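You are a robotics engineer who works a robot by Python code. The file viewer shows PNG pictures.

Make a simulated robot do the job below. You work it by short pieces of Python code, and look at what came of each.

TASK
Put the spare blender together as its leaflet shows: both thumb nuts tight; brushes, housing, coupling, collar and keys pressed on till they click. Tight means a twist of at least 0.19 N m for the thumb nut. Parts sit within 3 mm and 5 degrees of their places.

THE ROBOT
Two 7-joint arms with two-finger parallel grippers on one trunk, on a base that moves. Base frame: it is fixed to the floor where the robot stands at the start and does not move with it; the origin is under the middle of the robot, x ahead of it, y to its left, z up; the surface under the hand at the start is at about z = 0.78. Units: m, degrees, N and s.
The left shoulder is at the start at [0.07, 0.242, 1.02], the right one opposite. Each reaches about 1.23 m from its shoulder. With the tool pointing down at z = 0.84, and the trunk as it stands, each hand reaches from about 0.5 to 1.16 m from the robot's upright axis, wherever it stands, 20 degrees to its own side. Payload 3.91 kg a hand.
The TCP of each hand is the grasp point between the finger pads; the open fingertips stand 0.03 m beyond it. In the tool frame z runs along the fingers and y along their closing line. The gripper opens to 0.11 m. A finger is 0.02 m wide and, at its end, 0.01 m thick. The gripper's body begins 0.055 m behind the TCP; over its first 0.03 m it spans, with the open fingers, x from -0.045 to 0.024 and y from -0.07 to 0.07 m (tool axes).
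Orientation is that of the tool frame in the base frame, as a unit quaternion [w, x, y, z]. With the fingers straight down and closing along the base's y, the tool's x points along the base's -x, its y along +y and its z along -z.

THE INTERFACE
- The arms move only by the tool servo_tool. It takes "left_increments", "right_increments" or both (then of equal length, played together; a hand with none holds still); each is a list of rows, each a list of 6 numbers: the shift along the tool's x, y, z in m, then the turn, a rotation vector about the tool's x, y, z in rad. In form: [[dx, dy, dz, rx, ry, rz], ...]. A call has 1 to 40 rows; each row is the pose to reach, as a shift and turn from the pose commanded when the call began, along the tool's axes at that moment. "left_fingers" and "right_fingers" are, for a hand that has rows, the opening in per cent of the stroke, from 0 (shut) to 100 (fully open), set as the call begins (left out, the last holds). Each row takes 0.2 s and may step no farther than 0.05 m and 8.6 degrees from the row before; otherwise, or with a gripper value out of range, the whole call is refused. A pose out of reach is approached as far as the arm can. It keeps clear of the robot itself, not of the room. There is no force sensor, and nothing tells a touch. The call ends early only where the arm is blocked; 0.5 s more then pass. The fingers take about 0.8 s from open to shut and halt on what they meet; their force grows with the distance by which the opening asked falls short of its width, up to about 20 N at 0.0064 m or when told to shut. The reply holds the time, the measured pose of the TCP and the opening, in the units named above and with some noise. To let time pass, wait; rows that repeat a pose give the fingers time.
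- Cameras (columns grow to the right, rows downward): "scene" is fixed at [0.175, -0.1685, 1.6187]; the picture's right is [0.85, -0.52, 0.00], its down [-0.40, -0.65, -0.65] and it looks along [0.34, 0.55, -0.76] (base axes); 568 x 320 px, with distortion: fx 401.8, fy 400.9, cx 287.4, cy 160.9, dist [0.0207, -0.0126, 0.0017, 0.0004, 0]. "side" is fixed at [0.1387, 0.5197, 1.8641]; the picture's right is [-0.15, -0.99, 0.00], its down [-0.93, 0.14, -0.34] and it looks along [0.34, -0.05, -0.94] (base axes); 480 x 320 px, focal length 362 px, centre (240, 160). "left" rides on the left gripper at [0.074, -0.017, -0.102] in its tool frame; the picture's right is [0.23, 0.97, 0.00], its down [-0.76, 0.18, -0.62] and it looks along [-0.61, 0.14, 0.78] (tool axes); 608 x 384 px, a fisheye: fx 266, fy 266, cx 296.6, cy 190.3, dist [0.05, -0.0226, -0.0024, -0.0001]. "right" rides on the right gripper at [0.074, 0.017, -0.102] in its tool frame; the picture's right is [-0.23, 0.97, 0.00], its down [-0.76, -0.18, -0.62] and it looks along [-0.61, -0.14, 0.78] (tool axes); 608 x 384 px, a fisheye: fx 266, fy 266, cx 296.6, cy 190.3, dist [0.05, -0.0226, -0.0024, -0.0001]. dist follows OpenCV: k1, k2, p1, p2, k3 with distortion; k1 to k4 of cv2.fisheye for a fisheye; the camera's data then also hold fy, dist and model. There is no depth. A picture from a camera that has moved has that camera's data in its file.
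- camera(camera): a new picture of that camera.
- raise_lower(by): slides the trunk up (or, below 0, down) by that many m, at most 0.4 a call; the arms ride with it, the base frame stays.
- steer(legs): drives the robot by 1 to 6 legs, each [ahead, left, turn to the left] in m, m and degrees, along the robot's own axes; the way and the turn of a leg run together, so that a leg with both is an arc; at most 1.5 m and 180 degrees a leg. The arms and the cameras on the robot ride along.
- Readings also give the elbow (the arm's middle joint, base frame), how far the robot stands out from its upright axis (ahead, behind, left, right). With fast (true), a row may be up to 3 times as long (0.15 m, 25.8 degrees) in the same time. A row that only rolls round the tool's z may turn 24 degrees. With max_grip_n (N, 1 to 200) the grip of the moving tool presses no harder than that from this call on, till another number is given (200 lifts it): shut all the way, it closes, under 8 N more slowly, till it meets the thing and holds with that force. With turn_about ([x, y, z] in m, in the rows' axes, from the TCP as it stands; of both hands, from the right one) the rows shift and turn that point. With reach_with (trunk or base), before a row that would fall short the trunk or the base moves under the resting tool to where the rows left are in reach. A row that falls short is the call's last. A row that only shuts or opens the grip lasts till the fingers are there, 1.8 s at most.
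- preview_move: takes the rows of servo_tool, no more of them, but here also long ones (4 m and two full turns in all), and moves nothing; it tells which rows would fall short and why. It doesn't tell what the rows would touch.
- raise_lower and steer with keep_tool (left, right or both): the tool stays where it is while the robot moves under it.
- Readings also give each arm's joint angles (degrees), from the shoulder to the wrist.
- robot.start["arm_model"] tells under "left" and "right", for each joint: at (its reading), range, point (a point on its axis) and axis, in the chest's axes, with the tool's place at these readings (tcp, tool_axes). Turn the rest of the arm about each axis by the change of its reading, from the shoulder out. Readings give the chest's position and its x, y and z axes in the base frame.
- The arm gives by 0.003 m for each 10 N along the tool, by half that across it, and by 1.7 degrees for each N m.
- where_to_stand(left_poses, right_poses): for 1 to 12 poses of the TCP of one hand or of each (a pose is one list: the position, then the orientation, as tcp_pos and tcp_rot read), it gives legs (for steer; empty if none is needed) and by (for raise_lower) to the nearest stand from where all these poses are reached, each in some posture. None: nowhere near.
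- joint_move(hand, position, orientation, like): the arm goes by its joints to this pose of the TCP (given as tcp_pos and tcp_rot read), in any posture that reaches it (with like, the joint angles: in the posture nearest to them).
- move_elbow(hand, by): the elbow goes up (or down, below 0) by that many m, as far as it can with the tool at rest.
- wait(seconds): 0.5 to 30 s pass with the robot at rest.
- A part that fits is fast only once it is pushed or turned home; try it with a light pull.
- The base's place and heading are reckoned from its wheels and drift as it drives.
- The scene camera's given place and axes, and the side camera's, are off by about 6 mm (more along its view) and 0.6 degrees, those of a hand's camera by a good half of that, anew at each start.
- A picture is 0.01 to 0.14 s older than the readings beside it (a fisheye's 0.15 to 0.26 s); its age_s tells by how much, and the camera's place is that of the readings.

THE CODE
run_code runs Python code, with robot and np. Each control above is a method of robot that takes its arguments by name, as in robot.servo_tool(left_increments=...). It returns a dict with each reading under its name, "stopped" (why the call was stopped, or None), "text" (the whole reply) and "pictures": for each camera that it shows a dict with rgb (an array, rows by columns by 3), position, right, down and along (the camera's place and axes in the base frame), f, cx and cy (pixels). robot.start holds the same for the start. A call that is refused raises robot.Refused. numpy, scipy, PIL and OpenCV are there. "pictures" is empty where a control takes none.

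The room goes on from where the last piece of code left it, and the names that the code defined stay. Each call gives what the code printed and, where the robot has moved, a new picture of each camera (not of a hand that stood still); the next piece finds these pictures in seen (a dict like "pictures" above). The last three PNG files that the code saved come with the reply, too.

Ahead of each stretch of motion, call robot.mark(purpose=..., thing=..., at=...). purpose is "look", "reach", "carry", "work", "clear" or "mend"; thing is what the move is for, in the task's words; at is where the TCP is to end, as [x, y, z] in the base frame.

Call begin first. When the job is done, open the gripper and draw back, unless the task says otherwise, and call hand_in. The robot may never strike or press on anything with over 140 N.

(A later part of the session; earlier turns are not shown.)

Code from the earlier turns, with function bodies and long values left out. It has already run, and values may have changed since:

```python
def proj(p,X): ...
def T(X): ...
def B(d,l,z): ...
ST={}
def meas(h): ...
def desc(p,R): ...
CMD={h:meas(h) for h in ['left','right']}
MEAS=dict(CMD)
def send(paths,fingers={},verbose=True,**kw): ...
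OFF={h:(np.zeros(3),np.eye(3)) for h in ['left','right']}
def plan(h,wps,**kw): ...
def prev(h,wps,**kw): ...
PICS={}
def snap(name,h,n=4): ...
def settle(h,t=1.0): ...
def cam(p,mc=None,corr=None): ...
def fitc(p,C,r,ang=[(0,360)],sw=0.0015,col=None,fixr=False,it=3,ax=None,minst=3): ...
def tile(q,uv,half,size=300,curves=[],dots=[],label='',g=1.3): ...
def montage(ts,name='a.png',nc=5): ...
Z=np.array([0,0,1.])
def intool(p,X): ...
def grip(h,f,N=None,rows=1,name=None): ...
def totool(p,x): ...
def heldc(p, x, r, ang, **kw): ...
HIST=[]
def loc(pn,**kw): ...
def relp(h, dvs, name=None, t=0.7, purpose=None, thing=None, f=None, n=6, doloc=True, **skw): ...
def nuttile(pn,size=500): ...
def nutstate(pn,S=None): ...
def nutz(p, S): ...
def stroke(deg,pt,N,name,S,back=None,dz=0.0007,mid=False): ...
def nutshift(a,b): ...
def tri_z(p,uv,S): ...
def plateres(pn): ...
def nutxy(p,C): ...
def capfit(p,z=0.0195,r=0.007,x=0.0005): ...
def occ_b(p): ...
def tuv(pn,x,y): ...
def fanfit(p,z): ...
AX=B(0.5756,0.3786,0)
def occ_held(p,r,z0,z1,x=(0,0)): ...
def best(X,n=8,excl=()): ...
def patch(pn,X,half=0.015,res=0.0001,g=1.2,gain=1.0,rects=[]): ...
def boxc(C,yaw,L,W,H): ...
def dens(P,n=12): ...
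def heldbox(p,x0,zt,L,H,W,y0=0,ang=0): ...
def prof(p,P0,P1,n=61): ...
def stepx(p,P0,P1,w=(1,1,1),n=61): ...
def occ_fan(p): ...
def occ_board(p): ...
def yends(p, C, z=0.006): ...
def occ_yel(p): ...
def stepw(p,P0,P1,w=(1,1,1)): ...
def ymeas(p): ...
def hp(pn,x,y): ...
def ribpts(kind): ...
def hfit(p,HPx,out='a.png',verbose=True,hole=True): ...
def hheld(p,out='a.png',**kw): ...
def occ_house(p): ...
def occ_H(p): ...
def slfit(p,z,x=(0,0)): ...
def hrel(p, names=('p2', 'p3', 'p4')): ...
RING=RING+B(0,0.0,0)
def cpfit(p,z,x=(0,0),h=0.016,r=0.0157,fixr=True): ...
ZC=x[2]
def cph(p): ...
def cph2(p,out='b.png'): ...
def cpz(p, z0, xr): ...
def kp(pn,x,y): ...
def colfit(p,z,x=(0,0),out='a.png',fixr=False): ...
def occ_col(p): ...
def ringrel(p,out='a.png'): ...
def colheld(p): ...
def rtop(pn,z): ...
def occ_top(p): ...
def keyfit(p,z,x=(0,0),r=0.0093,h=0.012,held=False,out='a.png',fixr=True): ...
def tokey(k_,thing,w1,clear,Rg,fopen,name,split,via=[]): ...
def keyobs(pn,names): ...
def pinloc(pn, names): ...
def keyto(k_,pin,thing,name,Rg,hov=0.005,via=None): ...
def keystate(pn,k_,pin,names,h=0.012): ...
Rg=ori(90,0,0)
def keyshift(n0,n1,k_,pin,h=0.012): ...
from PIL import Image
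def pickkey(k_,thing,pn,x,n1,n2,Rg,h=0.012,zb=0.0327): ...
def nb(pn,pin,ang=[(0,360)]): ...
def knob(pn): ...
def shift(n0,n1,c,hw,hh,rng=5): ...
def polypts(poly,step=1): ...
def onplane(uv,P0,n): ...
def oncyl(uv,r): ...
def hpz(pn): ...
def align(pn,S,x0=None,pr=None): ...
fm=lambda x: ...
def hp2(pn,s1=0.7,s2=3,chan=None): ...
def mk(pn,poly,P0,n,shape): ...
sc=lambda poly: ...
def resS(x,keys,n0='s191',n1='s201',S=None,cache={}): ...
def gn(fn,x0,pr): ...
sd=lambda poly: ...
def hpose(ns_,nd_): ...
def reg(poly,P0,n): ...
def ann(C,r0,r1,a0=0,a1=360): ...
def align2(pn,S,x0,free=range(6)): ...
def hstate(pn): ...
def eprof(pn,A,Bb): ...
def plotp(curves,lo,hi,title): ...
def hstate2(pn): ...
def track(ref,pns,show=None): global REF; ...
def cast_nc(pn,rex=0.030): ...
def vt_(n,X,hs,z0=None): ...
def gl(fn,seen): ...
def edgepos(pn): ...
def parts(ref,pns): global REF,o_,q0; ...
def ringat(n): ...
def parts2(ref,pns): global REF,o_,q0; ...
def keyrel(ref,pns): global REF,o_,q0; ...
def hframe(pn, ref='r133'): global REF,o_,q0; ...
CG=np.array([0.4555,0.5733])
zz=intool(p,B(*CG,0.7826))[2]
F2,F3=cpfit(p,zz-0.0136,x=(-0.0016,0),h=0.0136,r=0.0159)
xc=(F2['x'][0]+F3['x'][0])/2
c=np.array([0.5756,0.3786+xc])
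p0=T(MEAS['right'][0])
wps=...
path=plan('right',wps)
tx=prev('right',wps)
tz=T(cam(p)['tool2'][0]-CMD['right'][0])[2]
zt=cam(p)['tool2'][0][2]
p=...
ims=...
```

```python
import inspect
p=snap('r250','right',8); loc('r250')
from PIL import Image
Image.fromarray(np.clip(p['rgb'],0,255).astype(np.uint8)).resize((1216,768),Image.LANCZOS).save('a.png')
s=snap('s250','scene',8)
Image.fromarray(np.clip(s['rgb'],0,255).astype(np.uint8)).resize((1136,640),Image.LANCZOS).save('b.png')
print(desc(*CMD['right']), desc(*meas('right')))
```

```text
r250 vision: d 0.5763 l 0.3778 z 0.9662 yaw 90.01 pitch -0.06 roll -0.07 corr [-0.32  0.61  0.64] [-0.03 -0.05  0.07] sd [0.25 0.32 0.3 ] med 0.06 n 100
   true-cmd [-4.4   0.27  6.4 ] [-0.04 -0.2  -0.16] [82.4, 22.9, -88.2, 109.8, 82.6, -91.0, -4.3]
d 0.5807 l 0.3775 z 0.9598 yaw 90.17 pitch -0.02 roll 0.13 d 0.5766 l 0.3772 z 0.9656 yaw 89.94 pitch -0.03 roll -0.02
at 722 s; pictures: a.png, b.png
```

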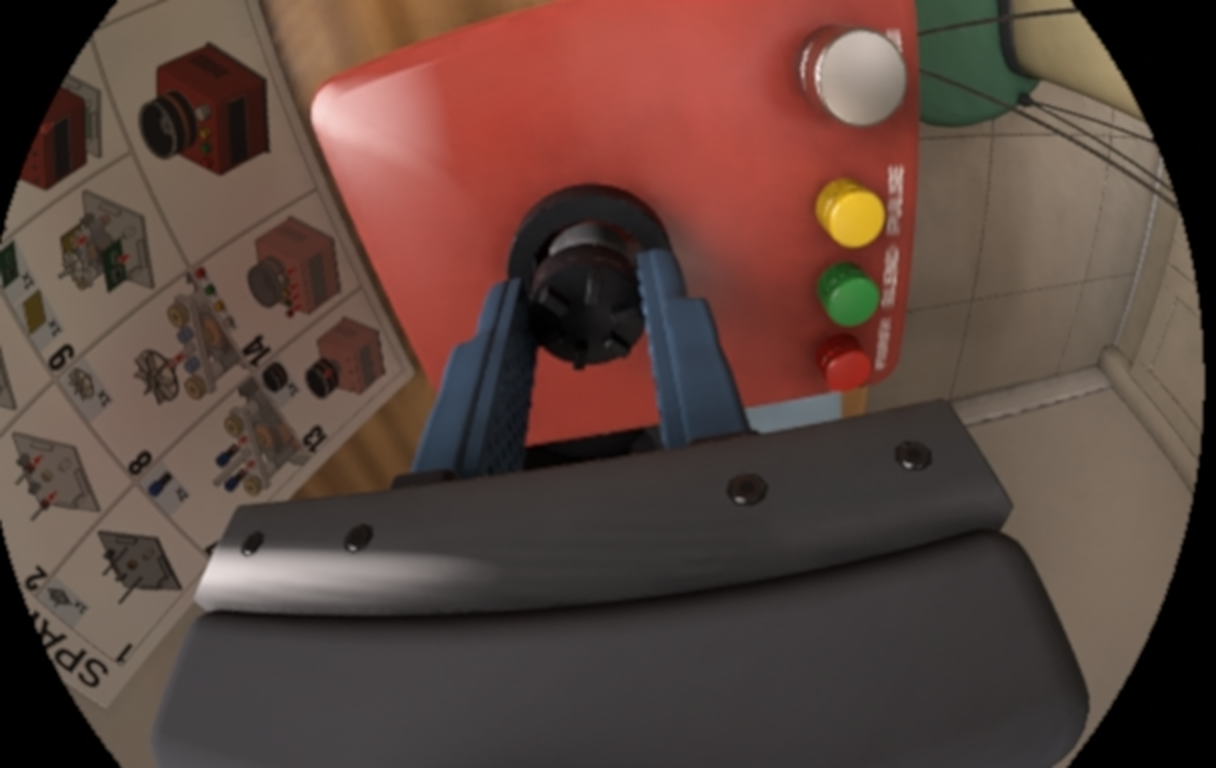

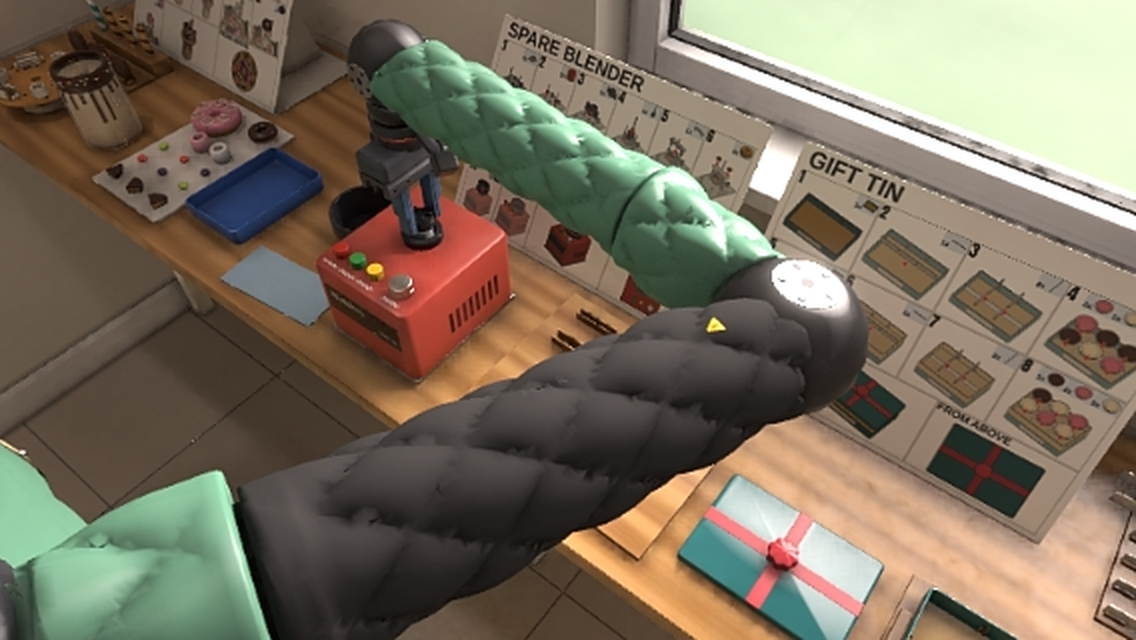

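```python
p=relp('right',[(-0.0003,-0.0001,0.0018),(-0.0007,-0.0003,0.0022)],name='r251',purpose='mend',thing='coupling',n=8)
cpfit(p,0.0183,x=(-0.0015,-0.0002))
```

```text
right t 724.0 d 0.5752 l 0.3769 z 0.9666 yaw 90.03 pitch -0.09 roll 0.03 w 0.0311 off [-4.8 -0.3  4.6]
r251 vision: d 0.5755 l 0.3771 z 0.9664 yaw 90.02 pitch -0.10 roll 0.01 corr [ 0.3   0.19 -0.13] [-0.01 -0.02 -0.01] sd [0.25 0.32 0.31] med 0.06 n 101
   true-cmd [-4.52 -0.09  4.44] [-0.08 -0.12 -0.15] [82.4, 22.9, -88.2, 110.0, 82.7, -91.1, -4.2]
[ 0.08  0.25 18.3 ] 15.7 0.09 39
[-1.26 -0.08 34.3 ] 15.7 0.09 33
at 724 s; pictures: scene, side, a.png
```

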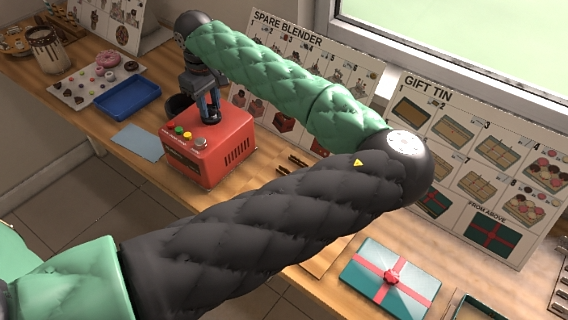

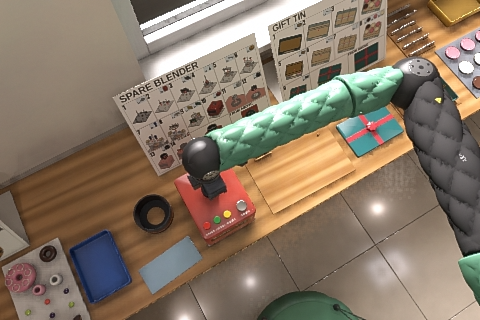

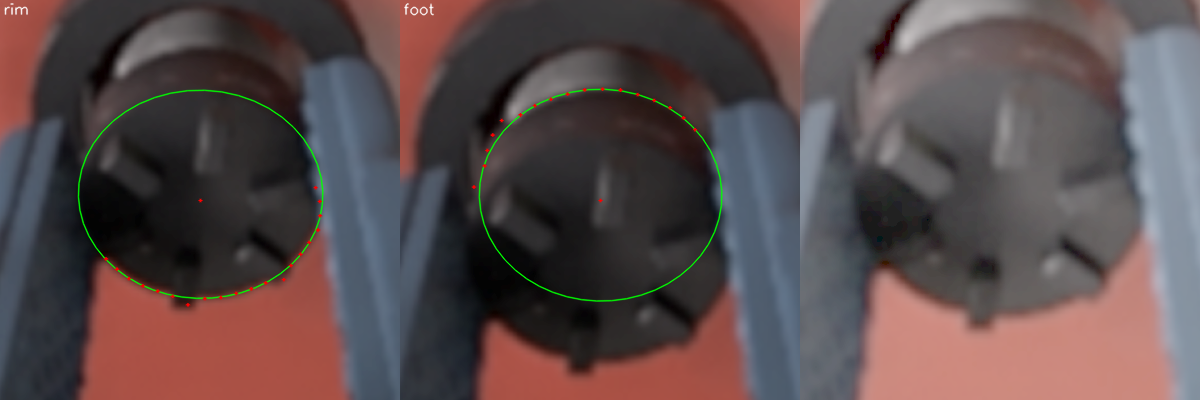

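```python
p=relp('right',[(-0.0003,0,-0.0015),(-0.0003,0,-0.0035),(-0.0003,0,-0.005)],name='r252',purpose='carry',thing='coupling',n=8)
cpfit(p,0.0207,x=(-0.0015,-0.0002),h=0.0136)
```

```text
right t 725.7 d 0.5750 l 0.3764 z 0.9632 yaw 89.88 pitch 0.03 roll -0.10 w 0.0311 off [-4.7 -0.8  6.2]
r252 vision: d 0.5745 l 0.3768 z 0.9634 yaw 89.95 pitch -0.03 roll -0.12 corr [-0.53  0.44  0.25] [-0.06 -0.02  0.07] sd [0.25 0.32 0.31] med 0.07 n 100
   true-cmd [-5.23 -0.4   6.42] [-0.01 -0.25 -0.22] [82.2, 23.0, -88.3, 110.1, 82.4, -90.9, -4.2]
[-1.73 -0.18 20.7 ] 15.7 0.1 39
[-1.03 -0.53 34.3 ] 15.7 0.2 33
at 726 s; pictures: scene, side, a.png
```

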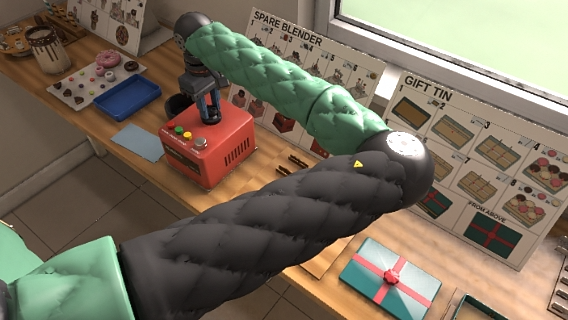

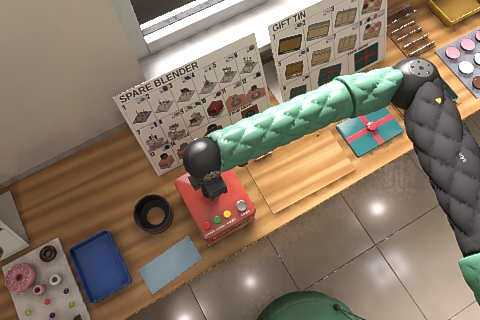

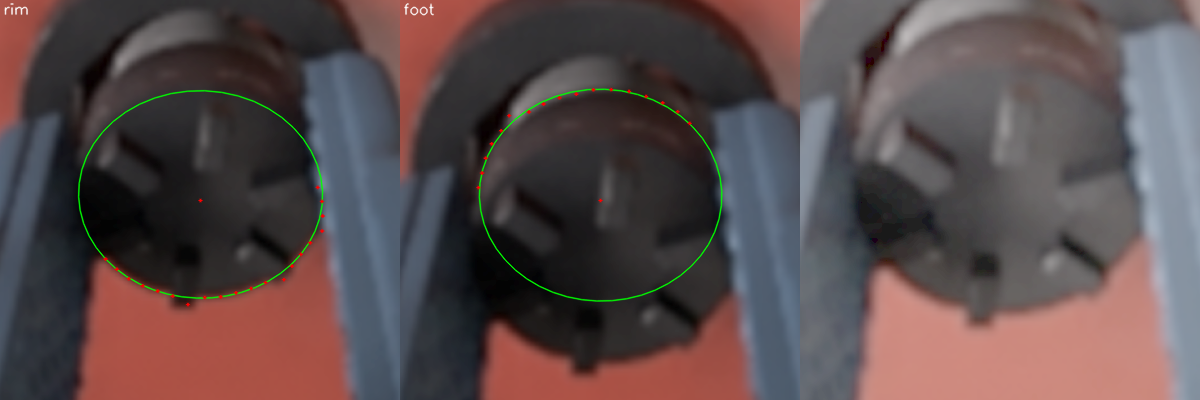

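```python
p=relp('right',[(0.0001,0.0001,-0.002),(0.0002,0.0002,-0.004)],name='r253',purpose='work',thing='coupling',n=8)
cpfit(p,0.0207,x=(-0.0015,-0.0002),h=0.0136)
```

```text
right t 727.1 d 0.5759 l 0.3759 z 0.9606 yaw 89.90 pitch -0.01 roll -0.07 w 0.0311 off [-4.  -1.5  7.6]
r253 vision: d 0.5754 l 0.3767 z 0.9611 yaw 89.97 pitch -0.03 roll -0.11 corr [-0.46  0.76  0.48] [-0.02 -0.05  0.07] sd [0.24 0.32 0.31] med 0.06 n 97
   true-cmd [-4.5  -0.71  8.09] [-0.   -0.24 -0.2 ] [82.0, 23.0, -88.4, 110.0, 82.2, -90.8, -4.3]
[-1.74 -0.19 20.7 ] 15.7 0.09 38
[-1.   -0.57 34.3 ] 15.7 0.2 35
at 727 s; pictures: scene, side, a.png
```

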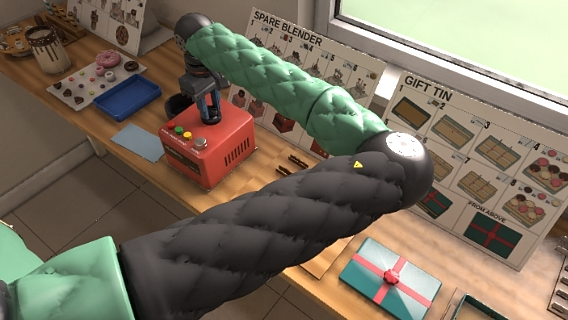

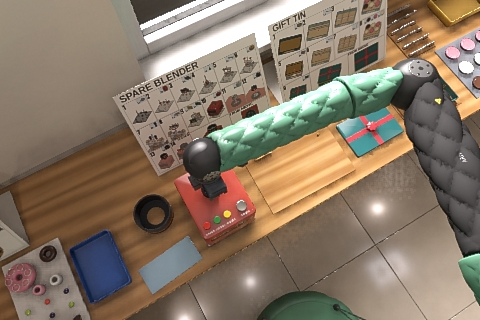

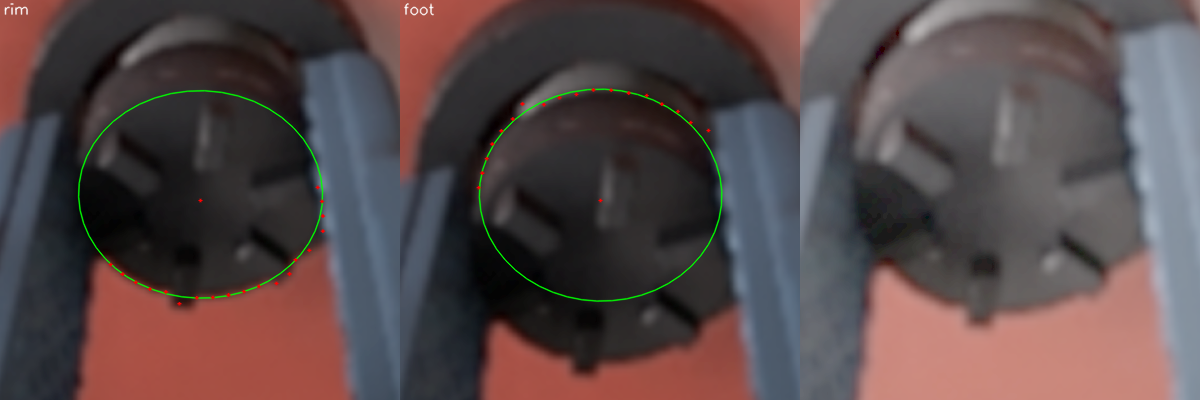

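```python
p=relp('right',[(-0.0001,0.0001,-0.0025),(-0.0002,0.0002,-0.0046)],name='r254',purpose='work',thing='coupling',n=8)
cpfit(p,0.0207,x=(-0.0015,-0.0002),h=0.0136)
```

```text
right t 728.4 d 0.5765 l 0.3781 z 0.9614 yaw 89.81 pitch -0.08 roll -0.22 w 0.0311 off [-3.2  0.5 13. ]
r254 vision: d 0.5755 l 0.3775 z 0.9613 yaw 89.80 pitch -0.19 roll -0.19 corr [-0.98 -0.65 -0.07] [-0.11  0.03 -0.01] sd [0.25 0.31 0.31] med 0.06 n 85
   true-cmd [-4.17 -0.13 12.88] [-0.17 -0.32 -0.37] [82.0, 22.9, -88.4, 109.9, 82.0, -90.9, -4.2]
[-1.77 -0.19 20.7 ] 15.7 0.12 38
[-0.9  -0.62 34.3 ] 15.7 0.2 34
at 728 s; pictures: scene, side, a.png
```

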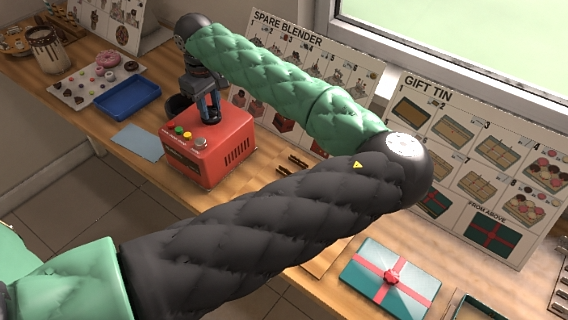

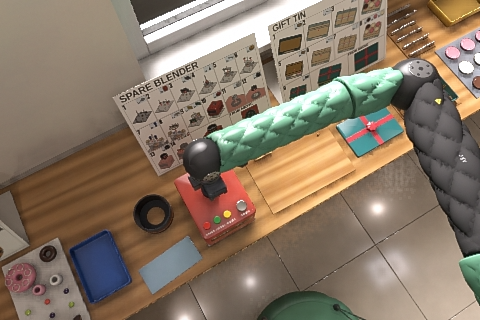

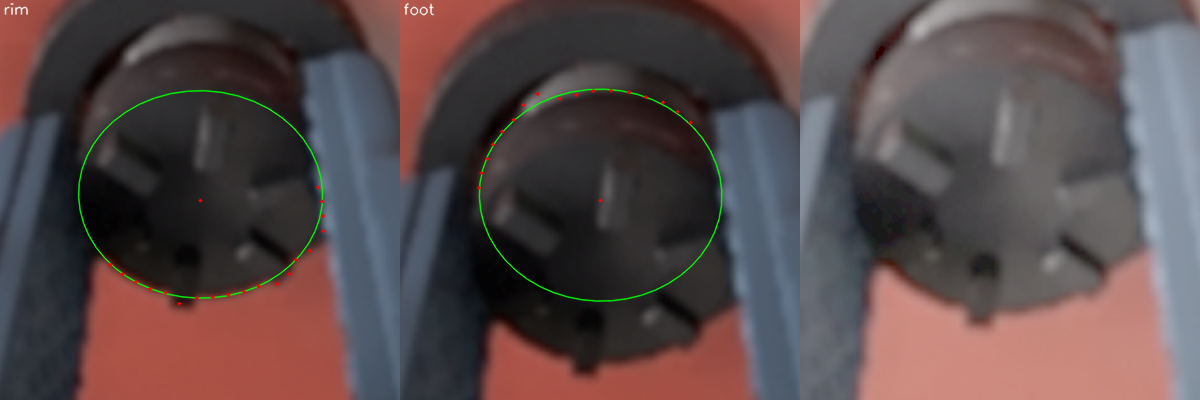

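```python
print('ZC',ZC)
def cpw(pn,z0):
    p=PICS[pn]; t,R=cam(p)['tool2']
    out=[]
    for z in (z0,):
        F2=heldc(p,[-0.001,0,z],0.0157,[(120,240)],sw=0.0025,fixr=True)
        F3=heldc(p,[-0.001,0,z+0.0136],0.0157,[(-45,45)],sw=0.002,fixr=True)
        print(pn,'tcp',np.round(T(t)*1e3,2),'rim tool',np.round(F2['x']*1e3,2),'world',np.round(T(F2['C'])*1e3,2),round(F2['rms'],2),'| foot tool',np.round(F3['x']*1e3,2),'world',np.round(T(F3['C'])*1e3,2),round(F3['rms'],2))
    return F2,F3
print([k for k in PICS if k.startswith('r14') or k.startswith('r15')])
ts=[]
for pn in ['r146','r147','r148','r149','r150']:
    if pn in PICS:
        F2,F3=cpw(pn,ZC); ts.append(tile(cam(PICS[pn]),F2['uv'],45,380,g=2.0,label=pn))
for pn in ['r253','r254']:
    F2,F3=cpw(pn,0.0207); ts.append(tile(cam(PICS[pn]),F2['uv'],45,380,g=2.0,label=pn))
montage(ts,'a.png',nc=4)
```

```text
ZC 0.01967672725048861
['r14', 'r15', 'r140', 'r141', 'r142', 'r143', 'r144', 'r145', 'r146', 'r147', 'r148', 'r149', 'r150', 'r151', 'r152', 'r153', 'r154', 'r155', 'r156', 'r157', 'r158', 'r159']
r146 tcp [573.41 379.98 974.4 ] rim tool [ 0.65  0.02 19.68] world [573.5  379.38 954.72] 0.05 | foot tool [ 0.99 -0.32 33.28] world [573.92 379.06 941.12] 0.08
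r147 tcp [575.88 379.72 966.55] rim tool [ 0.63  0.   19.68] world [575.96 379.16 946.87] 0.07 | foot tool [ 0.85 -0.68 33.28] world [576.69 378.98 933.27] 0.1
r148 tcp [575.28 379.46 959.04] rim tool [-0.56 -0.31 19.68] world [575.6  380.07 939.36] 0.11 | foot tool [ 0.43 -0.22 33.28] world [575.53 379.12 925.76] 0.08
r149 tcp [576.22 379.5  959.03] rim tool [-0.56 -0.32 19.68] world [576.59 380.1  939.35] 0.08 | foot tool [ 0.41 -0.21 33.28] world [576.51 379.16 925.75] 0.06
r150 tcp [575.86 379.24 959.64] rim tool [-0.59 -0.31 19.68] world [576.22 379.88 939.97] 0.11 | foot tool [ 0.41 -0.2  33.28] world [576.14 378.92 926.36] 0.08
r253 tcp [575.4  376.69 961.09] rim tool [-1.73 -0.17 20.7 ] world [575.62 378.41 940.39] 0.1 | foot tool [-0.97 -0.81 34.3 ] world [576.28 377.65 926.8 ] 0.13
r254 tcp [575.53 377.48 961.28] rim tool [-1.77 -0.17 20.7 ] world [575.77 379.18 940.58] 0.11 | foot tool [-1.  -0.8 34.3] world [576.45 378.36 926.98] 0.15
at 728 s; pictures: a.png
```

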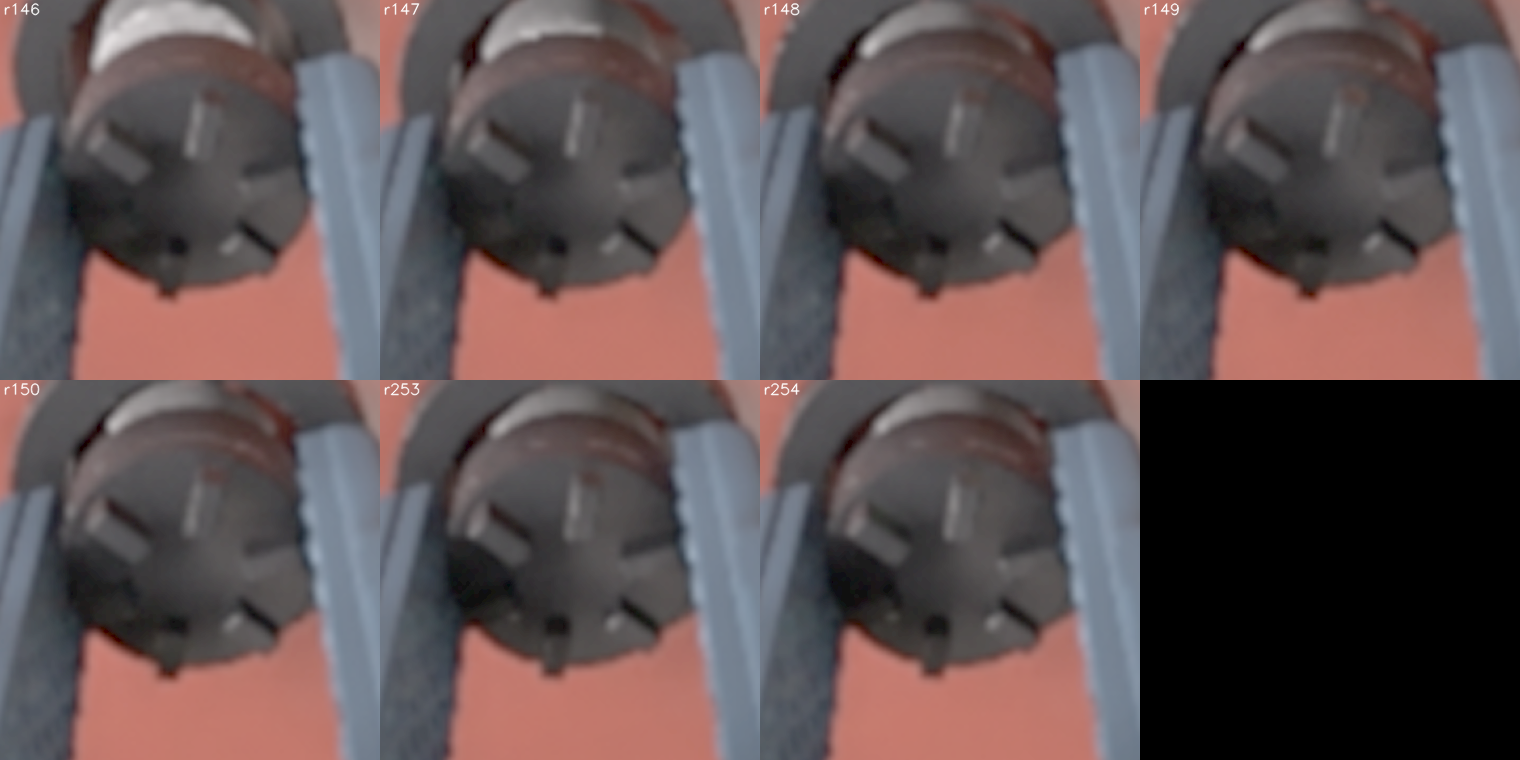

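```python
p=relp('right',[(0.0003,0.0,0.004),(0.0006,0.0,0.008),(0.0006,0.0,0.0095),(0.0006,0.0,0.0103)],name='r255',purpose='work',thing='coupling',n=8)
F2,F3=cpw('r255',0.0207)
ts=[tile(cam(PICS[pn]),F2['uv']+np.array([0,-15]),45,500,g=2.0,label=pn) for pn in ['r253','r254','r255']]
montage(ts,'a.png')
```

```text
right t 730.1 d 0.5762 l 0.3774 z 0.9630 yaw 89.99 pitch -0.03 roll 0.03 w 0.0311 off [-4.1 -0.2  4.3]
r255 vision: d 0.5760 l 0.3772 z 0.9621 yaw 89.99 pitch -0.11 roll 0.06 corr [-0.23 -0.21 -0.82] [-0.09  0.03  0.  ] sd [0.25 0.32 0.31] med 0.09 n 99
   true-cmd [-4.3  -0.42  3.44] [-0.09 -0.07 -0.18] [82.0, 22.9, -88.3, 110.0, 82.3, -91.1, -4.3]
r255 tcp [576.   377.18 962.14] rim tool [-1.76 -0.11 20.7 ] world [576.09 378.9  941.44] 0.12 | foot tool [-1.25 -0.09 34.3 ] world [576.06 378.36 927.84] 0.09
at 730 s; pictures: scene, side, a.png
```

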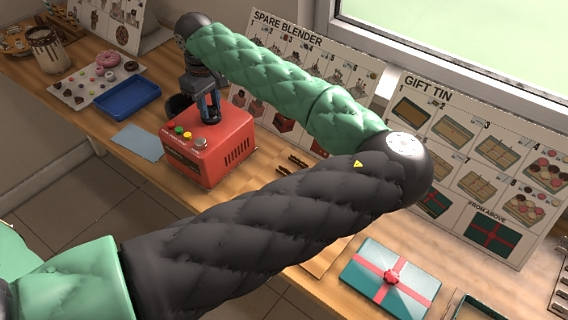

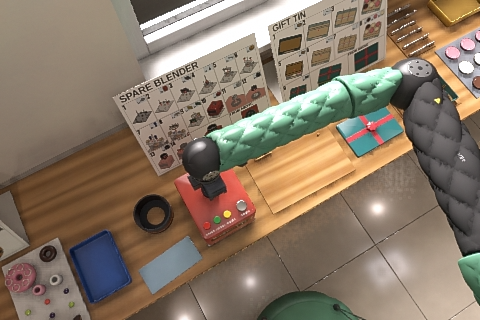

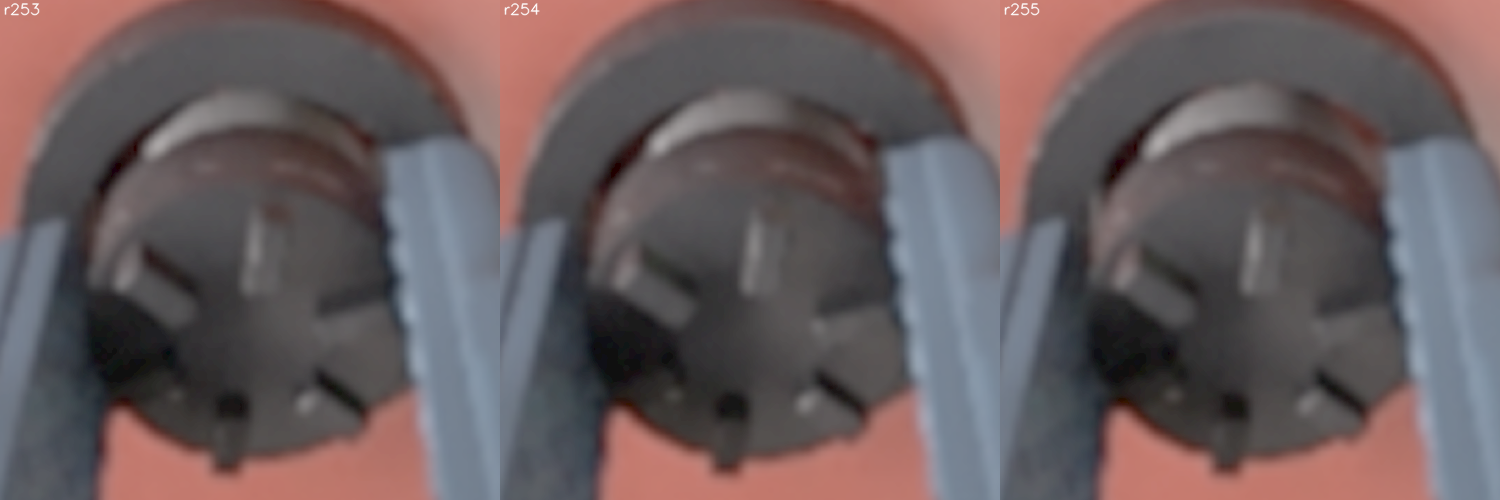

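```python
print(PICS['r255'].keys())
for k in PICS:
    if k[0]=='r' and k[1:].isdigit() and (146<=int(k[1:])<=153 or 205<=int(k[1:])<=255):
        p=PICS[k]
        if 'corr' in p:
            t,R=cam(p)['tool2']
            c=p.get('cmd')
            print(k,np.round(T(t)*1e3,1),'w %.4f'%p['w'], None if c is None else np.round(T(t-c[0])*1e3,1))
        else: print(k,'nocorr',np.round(T(p['tool'][0])*1e3,1),'w %.4f'%p['w'])
```

```text
dict_keys(['position', 'right', 'down', 'along', 'f', 'cx', 'cy', 'fy', 'dist', 'model', 'age_s', 'rgb', 'rd', 'hand', 'tool', 'w', 'tcpread', 'prims', 'corr', 'c0'])
r146 [573.4 380.  974.4] w 0.0312 None
r147 [575.9 379.7 966.5] w 0.0312 None
r148 [575.3 379.5 959. ] w 0.0312 None
r149 [576.2 379.5 959. ] w 0.0312 None
r150 [575.9 379.2 959.6] w 0.0312 None
r151 [576.4 378.3 965.7] w 0.0315 None
r152 nocorr [576.2 378.8 961.5] w 0.0315
r153 [575.8 378.7 960.4] w 0.0495 None
r205 [575.3 378.5 979.2] w 0.1062 None
r206 [575.4 378.5 979.3] w 0.1069 None
r207 [574.5 378.3 982. ] w 0.1067 None
r208 [574.4 378.7 982.1] w 0.1099 None
r209 [575.7 376.8 960.5] w 0.0417 None
r210 [575.7 377.4 960.2] w 0.0312 None
r211 [ 575.1  377.9 1013.3] w 0.0311 None
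r212 [456.1 571.5 818.6] w 0.0311 None
r213 [455.6 571.8 819. ] w 0.0422 None
r214 [ 574.8  378.4 1003.2] w 0.1097 None
r215 [574.3 377.2 979.2] w 0.1097 None
r216 [574.7 377.3 979.4] w 0.1065 None
r217 [576.  379.  997.8] w 0.1061 None
r218 [574.9 378.2 982. ] w 0.1061 None
r219 [575.2 377.4 979.5] w 0.1061 None
r220 [576.1 377.2 981.7] w 0.1061 None
r221 [620.9 551.2 847.6] w 0.1061 None
r222 [620.9 551.4 848. ] w 0.1101 None
r223 [577.4 377.6 957.6] w 0.0625 None
r224 [575.3 377.5 943.4] w 0.0625 None
r225 [575.6 378.7 943.1] w 0.0505 None
r226 [575.1 378.5 974. ] w 0.0505 None
r227 [575.4 378.2 945. ] w 0.0505 None
r228 [575.8 378.7 942.9] w 0.0505 None
r229 [575.6 378.9 942.3] w 0.0507 None
r230 [576.  378.4 945.1] w 0.0507 None
r231 [576.  378.6 946. ] w 0.0505 None
r232 [575.8 378.4 946.2] w 0.0505 None
r233 [575.4 378.6 944.2] w 0.0505 None
r234 [575.3 378.6 942.2] w 0.0505 None
r235 [575.2 378.6 942.2] w 0.0505 None
r236 [575.2 378.6 942.3] w 0.0505 None
r237 [575.2 378.6 942.3] w 0.0505 None
r238 [574.  378.8 947.7] w 0.0505 None
r240 [575.9 378.5 944.7] w 0.0505 None
r241 [575.5 378.5 942.3] w 0.0505 None
r242 [575.5 378.5 942.3] w 0.0505 None
r243 [575.5 378.5 942.3] w 0.0505 None
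r244 [575.5 378.5 942.3] w 0.0505 None
r245 [575.2 379.9 942.3] w 0.0624 None
r246 [455.8 571.7 816.9] w 0.0416 None
r247 [455.3 571.9 817. ] w 0.0312 None
r248 [575.6 376.7 975.1] w 0.0311 None
r249 [576.2 377.8 966.3] w 0.0311 None
r250 [576.3 377.8 966.2] w 0.0311 None
r251 [575.5 377.1 966.4] w 0.0311 None
r252 [574.5 376.8 963.4] w 0.0311 None
r253 [575.4 376.7 961.1] w 0.0311 None
r254 [575.5 377.5 961.3] w 0.0311 None
r255 [576.  377.2 962.1] w 0.0311 None
at 730 s; pictures: none, as the robot has not moved
```

```python
for h in HIST:
    k=h[0]
    if k[0]=='r' and k[1:].isdigit() and (146<=int(k[1:])<=160 or 205<=int(k[1:])<=255):
        print(k,'true',np.round(T(h[2][0])*1e3,1),'cmd',np.round(T(h[1][0])*1e3,1),'diff',np.round(T(h[2][0]-h[1][0])*1e3,1),'w %.4f'%PICS[k]['w'])
ts=[]
for pn in ['r150','r151','r152','r153','r209','r210','r255','r252']:
    q=cam(PICS[pn]); ts.append(tile(q,F2['uv']+np.array([0,-15]),48,380,g=2.0,label=pn))
montage(ts,'a.png',nc=4)
```

```text
r146 true [573.4 380.  974.4] cmd [580.1 379.7 970.7] diff [-6.6  0.3  3.7] w 0.0312
r147 true [575.9 379.7 966.5] cmd [581.3 379.2 961.2] diff [-5.4  0.5  5.3] w 0.0312
r148 true [575.3 379.5 959. ] cmd [581.1 379.  946.9] diff [-5.8  0.5 12.1] w 0.0312
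r149 true [576.2 379.5 959. ] cmd [581.1 379.  955.5] diff [-4.8  0.5  3.5] w 0.0312
r150 true [575.9 379.2 959.6] cmd [581.1 379.  956.1] diff [-5.2  0.2  3.5] w 0.0312
r151 true [576.4 378.3 965.7] cmd [581.1 379.  962.6] diff [-4.6 -0.7  3. ] w 0.0315
r153 true [575.8 378.7 960.4] cmd [581.1 379.3 956.1] diff [-5.2 -0.6  4.3] w 0.0495
r154 true [619.6 551.6 872.8] cmd [623.9 552.4 869. ] diff [-4.3 -0.8  3.8] w 0.1100
r155 true [619.2 551.9 847.4] cmd [623.8 552.7 843. ] diff [-4.6 -0.8  4.4] w 0.1100
r157 true [575.5 379.4 993.5] cmd [580.4 378.8 989.5] diff [-4.9  0.6  4. ] w 0.1062
r158 true [576.  378.9 980.7] cmd [580.5 378.5 976. ] diff [-4.5  0.3  4.7] w 0.1062
r159 true [575.2 378.6 979. ] cmd [580.3 378.5 964.5] diff [-5.   0.1 14.5] w 0.1062
r160 true [575.3 378.3 981.5] cmd [580.3 378.5 978.9] diff [-5.  -0.2  2.6] w 0.1066
r205 true [575.3 378.5 979.2] cmd [580.3 378.4 974.5] diff [-5.   0.1  4.7] w 0.1062
r206 true [575.4 378.5 979.3] cmd [580.3 378.4 974.5] diff [-4.9  0.1  4.8] w 0.1069
r207 true [574.5 378.3 982. ] cmd [580.3 378.4 978.3] diff [-5.8 -0.1  3.7] w 0.1067
r208 true [574.4 378.7 982.1] cmd [580.3 378.4 978.3] diff [-5.9  0.3  3.8] w 0.1099
r209 true [575.7 376.8 960.5] cmd [581.1 378.2 956.8] diff [-5.4 -1.4  3.7] w 0.0417
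r210 true [575.7 377.4 960.2] cmd [581.1 378.2 956.8] diff [-5.4 -0.8  3.4] w 0.0312
r211 true [ 575.1  377.9 1013.3] cmd [ 581.1  378.7 1009.8] diff [-6.  -0.8  3.5] w 0.0311
r212 true [456.1 571.5 818.6] cmd [459.7 572.  816. ] diff [-3.6 -0.5  2.6] w 0.0311
r213 true [455.6 571.8 819. ] cmd [459.7 572.  816. ] diff [-4.1 -0.2  3. ] w 0.0422
r214 true [ 574.8  378.4 1003.2] cmd [580.1 378.  999.2] diff [-5.3  0.4  4. ] w 0.1097
r215 true [574.3 377.2 979.2] cmd [580.4 378.  975.4] diff [-6.1 -0.8  3.8] w 0.1097
r216 true [574.7 377.3 979.4] cmd [580.4 378.  975.4] diff [-5.7 -0.7  4. ] w 0.1065
r217 true [576.  379.  997.8] cmd [580.6 378.4 993.4] diff [-4.6  0.6  4.4] w 0.1061
r218 true [574.9 378.2 982. ] cmd [580.4 378.  977.4] diff [-5.5  0.2  4.6] w 0.1061
r219 true [575.2 377.4 979.5] cmd [580.5 378.1 966.6] diff [-5.3 -0.7 12.9] w 0.1061
r220 true [576.1 377.2 981.7] cmd [580.5 378.1 976.5] diff [-4.4 -0.9  5.2] w 0.1061
r221 true [620.9 551.2 847.6] cmd [624.6 552.6 844.2] diff [-3.7 -1.4  3.4] w 0.1061
r222 true [620.9 551.4 848. ] cmd [624.6 552.6 844.2] diff [-3.7 -1.2  3.8] w 0.1101
r223 true [577.4 377.6 957.6] cmd [580.8 378.1 954. ] diff [-3.4 -0.5  3.6] w 0.0625
r224 true [575.3 377.5 943.4] cmd [580.3 378.5 939.7] diff [-5.  -1.   3.7] w 0.0625
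r225 true [575.6 378.7 943.1] cmd [580.3 378.5 939.7] diff [-4.7  0.2  3.4] w 0.0505
r226 true [575.1 378.5 974. ] cmd [580.3 378.5 969.7] diff [-5.2  0.   4.3] w 0.0505
r227 true [575.4 378.2 945. ] cmd [580.5 378.5 941.7] diff [-5.1 -0.3  3.3] w 0.0505
r228 true [575.8 378.7 942.9] cmd [580.5 378.6 930.6] diff [-4.7  0.1 12.3] w 0.0505
r229 true [575.6 378.9 942.3] cmd [580.5 378.6 930.6] diff [-4.9  0.3 11.7] w 0.0507
r230 true [576.  378.4 945.1] cmd [580.5 378.6 941.8] diff [-4.5 -0.2  3.3] w 0.0507
r231 true [576.  378.6 946. ] cmd [580.5 378.6 941.8] diff [-4.5 -0.   4.2] w 0.0505
r232 true [575.8 378.4 946.2] cmd [580.2 378.7 942.6] diff [-4.4 -0.3  3.6] w 0.0505
r233 true [575.4 378.6 944.2] cmd [580.  378.9 931.6] diff [-4.6 -0.3 12.6] w 0.0505
r234 true [575.3 378.6 942.2] cmd [580.  378.9 922.1] diff [-4.7 -0.3 20.1] w 0.0505
r235 true [575.2 378.6 942.2] cmd [580.  378.9 939.5] diff [-4.8 -0.3  2.7] w 0.0505
r236 true [575.2 378.6 942.3] cmd [580.  378.9 941.3] diff [-4.8 -0.3  1. ] w 0.0505
r237 true [575.2 378.6 942.3] cmd [580.  378.9 942.3] diff [-4.8 -0.3 -0. ] w 0.0505
r238 true [574.  378.8 947.7] cmd [580.  378.9 943.3] diff [-6.  -0.1  4.4] w 0.0505
r240 true [575.9 378.5 944.7] cmd [580.7 378.6 940.6] diff [-4.8 -0.1  4.1] w 0.0505
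r241 true [575.5 378.5 942.3] cmd [580.5 378.8 932.9] diff [-5.  -0.3  9.4] w 0.0505
r242 true [575.5 378.5 942.3] cmd [580.5 378.8 939.2] diff [-5.  -0.3  3. ] w 0.0505
r243 true [575.5 378.5 942.3] cmd [580.5 378.8 940.1] diff [-5.  -0.3  2.1] w 0.0505
r244 true [575.5 378.5 942.3] cmd [580.5 378.8 941. ] diff [-5.  -0.3  1.2] w 0.0505
r245 true [575.2 379.9 942.3] cmd [580.5 378.8 938.7] diff [-5.3  1.1  3.6] w 0.0624
r246 true [455.8 571.7 816.9] cmd [459.8 573.5 813.4] diff [-4.  -1.8  3.5] w 0.0416
r247 true [455.3 571.9 817. ] cmd [459.8 573.5 813.4] diff [-4.5 -1.6  3.6] w 0.0312
r248 true [575.6 376.7 975.1] cmd [580.7 377.2 971.3] diff [-5.1 -0.5  3.8] w 0.0311
r249 true [576.2 377.8 966.3] cmd [580.7 377.5 959.8] diff [-4.5  0.3  6.5] w 0.0311
r250 true [576.3 377.8 966.2] cmd [580.7 377.5 959.8] diff [-4.4  0.3  6.4] w 0.0311
r251 true [575.5 377.1 966.4] cmd [580.  377.2 962. ] diff [-4.5 -0.1  4.4] w 0.0311
r252 true [574.5 376.8 963.4] cmd [579.7 377.2 957. ] diff [-5.2 -0.4  6.4] w 0.0311
r253 true [575.4 376.7 961.1] cmd [579.9 377.4 953. ] diff [-4.5 -0.7  8.1] w 0.0311
r254 true [575.5 377.5 961.3] cmd [579.7 377.6 948.4] diff [-4.2 -0.1 12.9] w 0.0311
r255 true [576.  377.2 962.1] cmd [580.3 377.6 958.7] diff [-4.3 -0.4  3.4] w 0.0311
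at 730 s; pictures: a.png
```

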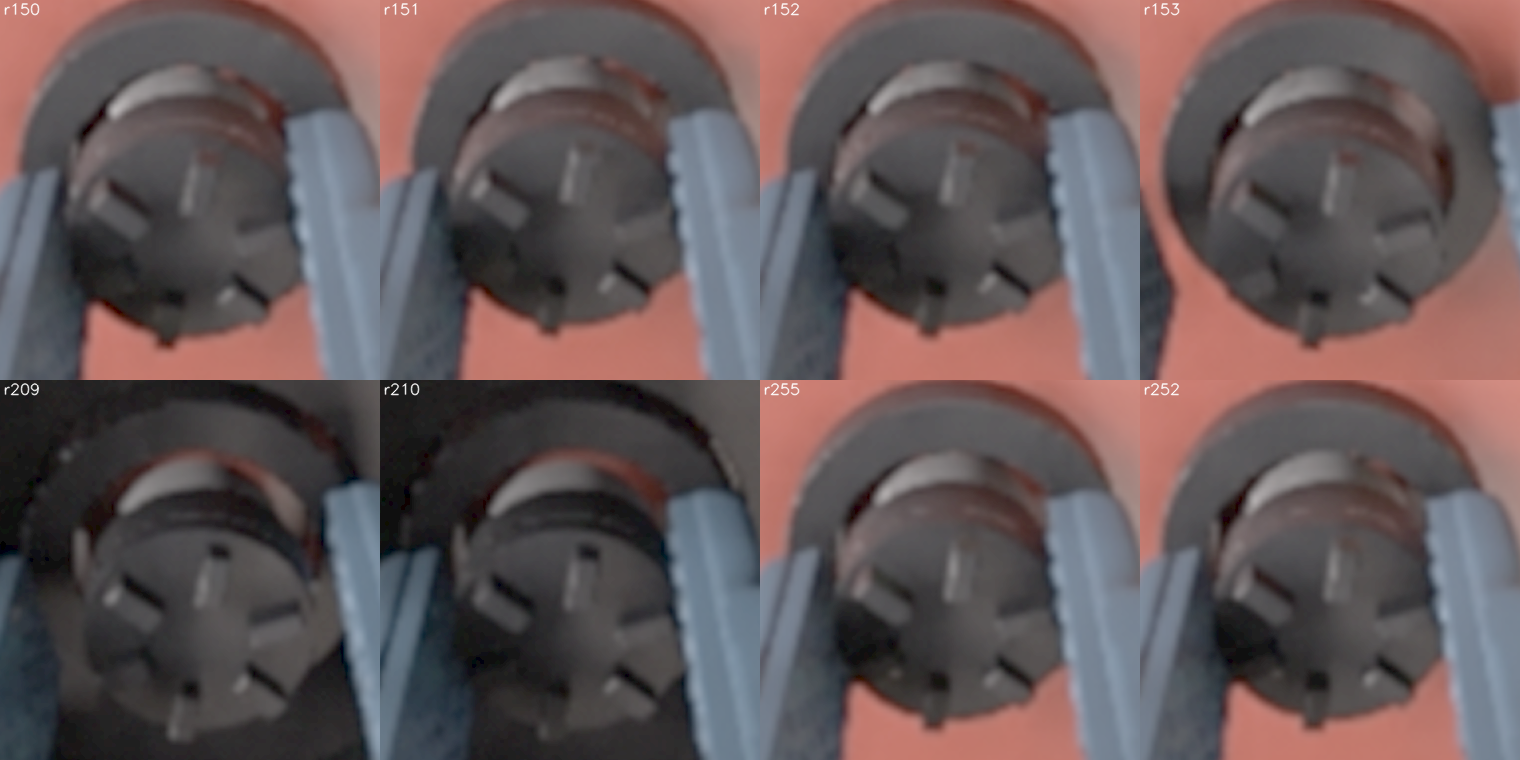

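```python
for pn in ['r149','r150','r151','r152','r153']:
    p=PICS[pn]
    best=None
    t,R=cam(p)['tool2']
    res=[]
    for z in np.arange(0.016,0.0261,0.001):
        F2=heldc(p,[0,0,z],0.0157,[(120,240)],sw=0.003,fixr=True)
        F3=heldc(p,[0,0,z+0.0136],0.0157,[(-40,40)],sw=0.002,fixr=True)
        res.append((z*1e3,F2['x'][0]*1e3,F3['x'][0]*1e3,T(F2['C'])[1]*1e3,T(F2['C'])[2]*1e3))
    print(pn,np.round(T(t)*1e3,1)); print(np.round(np.array(res),2).T)
parts2('r253',['r254','r255'])
```

```text
r149 [576.2 379.5 959. ]
[[ 1.6000e+01  1.7000e+01  1.8000e+01  1.9000e+01  2.0000e+01  2.1000e+01
   2.2000e+01  2.3000e+01  2.4000e+01  2.5000e+01  2.6000e+01]
 [ 2.0900e+00  1.4200e+00  6.9000e-01 -5.0000e-02 -8.0000e-01 -1.5500e+00
  -2.2800e+00 -3.0100e+00  9.9000e-01  3.7000e-01 -4.0000e-01]
 [ 1.9300e+00  1.5200e+00  1.1000e+00  6.9000e-01  2.8000e-01 -1.3000e-01
  -5.4000e-01 -7.6000e-01 -1.1700e+00 -1.5700e+00  1.5600e+00]
 [ 3.7744e+02  3.7811e+02  3.7885e+02  3.7959e+02  3.8034e+02  3.8109e+02
   3.8182e+02  3.8255e+02  3.7856e+02  3.7918e+02  3.7995e+02]
 [ 9.4302e+02  9.4202e+02  9.4103e+02  9.4003e+02  9.3903e+02  9.3803e+02
   9.3704e+02  9.3604e+02  9.3502e+02  9.3402e+02  9.3302e+02]]
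r150 [575.9 379.2 959.6]
[[ 1.6000e+01  1.7000e+01  1.8000e+01  1.9000e+01  2.0000e+01  2.1000e+01
   2.2000e+01  2.3000e+01  2.4000e+01  2.5000e+01  2.6000e+01]
 [ 2.1500e+00  1.4200e+00  6.8000e-01 -7.0000e-02 -8.3000e-01 -1.5700e+00
  -2.3100e+00 -3.0500e+00 -5.7000e-01  1.0800e+00 -6.0000e-01]
 [ 1.9400e+00  1.5200e+00  1.1100e+00  7.0000e-01  2.9000e-01 -1.2000e-01
  -5.3000e-01 -9.4000e-01 -1.1600e+00 -1.5700e+00  1.6500e+00]
 [ 3.7713e+02  3.7787e+02  3.7861e+02  3.7937e+02  3.8012e+02  3.8087e+02
   3.8161e+02  3.8235e+02  3.7986e+02  3.7822e+02  3.7990e+02]
 [ 9.4363e+02  9.4264e+02  9.4164e+02  9.4064e+02  9.3964e+02  9.3865e+02
   9.3765e+02  9.3665e+02  9.3563e+02  9.3464e+02  9.3364e+02]]
r151 [576.4 378.3 965.7]
[[ 1.6000e+01  1.7000e+01  1.8000e+01  1.9000e+01  2.0000e+01  2.1000e+01
   2.2000e+01  2.3000e+01  2.4000e+01  2.5000e+01  2.6000e+01]
 [ 4.1200e+00  3.4100e+00  2.7000e+00  1.9900e+00  1.2700e+00  5.4000e-01
  -2.0000e-01 -9.2000e-01 -1.6400e+00 -2.3600e+00 -3.0800e+00]
 [-5.5000e-01 -1.0000e+00  6.4000e-01  1.7000e+00  1.2900e+00  8.9000e-01
   4.8000e-01  6.0000e-02 -3.4000e-01 -7.4000e-01 -1.1200e+00]
 [ 3.7419e+02  3.7490e+02  3.7561e+02  3.7632e+02  3.7704e+02  3.7777e+02
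   3.7851e+02  3.7924e+02  3.7996e+02  3.8068e+02  3.8140e+02]
 [ 9.4965e+02  9.4865e+02  9.4765e+02  9.4665e+02  9.4565e+02  9.4465e+02
   9.4365e+02  9.4265e+02  9.4165e+02  9.4065e+02  9.3965e+02]]
r152 [576.2 378.8 961.5]
[[ 1.6000e+01  1.7000e+01  1.8000e+01  1.9000e+01  2.0000e+01  2.1000e+01
   2.2000e+01  2.3000e+01  2.4000e+01  2.5000e+01  2.6000e+01]
 [ 3.9400e+00  3.2100e+00  2.5000e+00  1.7800e+00  1.0500e+00  2.9000e-01
  -4.5000e-01 -1.1500e+00 -1.8600e+00 -2.5900e+00 -3.2900e+00]
 [ 1.2900e+00  6.2000e-01  2.0600e+00  1.6500e+00  1.2400e+00  8.1000e-01
   4.0000e-01 -0.0000e+00 -4.0000e-01 -8.1000e-01 -1.2100e+00]
 [ 3.7487e+02  3.7560e+02  3.7631e+02  3.7704e+02  3.7777e+02  3.7853e+02
   3.7927e+02  3.7997e+02  3.8068e+02  3.8142e+02  3.8212e+02]
 [ 9.4552e+02  9.4453e+02  9.4353e+02  9.4253e+02  9.4153e+02  9.4053e+02
   9.3953e+02  9.3853e+02  9.3753e+02  9.3654e+02  9.3554e+02]]
r153 [575.8 378.7 960.4]
[[ 1.6000e+01  1.7000e+01  1.8000e+01  1.9000e+01  2.0000e+01  2.1000e+01
   2.2000e+01  2.3000e+01  2.4000e+01  2.5000e+01  2.6000e+01]
 [ 2.0500e+00  1.3000e+00  5.6000e-01 -1.7000e-01 -9.1000e-01 -1.6500e+00
  -2.4000e+00 -3.1400e+00  3.4600e+00  3.6000e-01  5.5000e-01]
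 [ 1.5600e+00  1.1500e+00  7.4000e-01  3.3000e-01 -8.0000e-02 -4.9000e-01
  -9.0000e-01 -1.3200e+00 -1.7300e+00  1.9700e+00  1.6100e+00]
 [ 3.7669e+02  3.7743e+02  3.7818e+02  3.7891e+02  3.7965e+02  3.8040e+02
   3.8114e+02  3.8189e+02  3.7527e+02  3.7838e+02  3.7819e+02]
 [ 9.4442e+02  9.4342e+02  9.4242e+02  9.4143e+02  9.4043e+02  9.3943e+02
   9.3843e+02  9.3743e+02  9.3642e+02  9.3543e+02  9.3443e+02]]
r254 hand [-0.12, 0.12, -0.07, -0.08, -0.17, -0.04] | housing moved [[0.05, -0.02, -0.06, 0.02, 0.05, 0.01], [0.05, -0.02, -0.06, 0.02, 0.05, 0.01]]
r255 hand [0.51, 0.54, 0.73, -0.11, 0.11, 0.01] | housing moved [[-0.21, -0.1, 0.27, 0.08, -0.18, 0.01], [-0.21, -0.1, 0.27, 0.08, -0.18, 0.01]]
at 730 s; pictures: none, as the robot has not moved
```

```python
p=relp('right',[(0.0,0.0,0.001),(0.0,0.0,0.002)],name='r256',purpose='work',thing='coupling',n=8)
F2,F3=cpw('r256',0.0207)
parts2('r253',['r256'])
ts=[tile(cam(PICS[pn]),F2['uv']+np.array([0,-15]),45,500,g=2.0,label=pn) for pn in ['r252','r255','r256']]
montage(ts,'a.png')
```

```text
right t 731.6 d 0.5758 l 0.3775 z 0.9627 yaw 89.96 pitch -0.07 roll 0.09 w 0.0311 off [-4.5 -0.1  2. ]
r256 vision: d 0.5760 l 0.3773 z 0.9634 yaw 89.96 pitch -0.14 roll -0.01 corr [ 0.17 -0.19  0.68] [-0.07 -0.1   0.  ] sd [0.25 0.32 0.31] med 0.06 n 99
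   true-cmd [-4.31 -0.26  2.66] [-0.12 -0.14 -0.21] [82.6, 22.9, -88.8, 110.0, 82.7, -90.6, -4.2]
r256 tcp [575.99 377.34 963.36] rim tool [-1.77 -0.15 20.7 ] world [576.14 379.06 942.66] 0.07 | foot tool [-1.27 -0.11 34.3 ] world [576.11 378.53 929.06] 0.07
r256 hand [0.55, 0.54, 2.35, -0.11, 0.11, 0.01] | housing moved [[-0.29, -0.15, 0.44, 0.13, -0.27, 0.02], [-0.3, -0.16, 0.44, 0.15, -0.28, 0.02]]
at 732 s; pictures: scene, side, a.png
```

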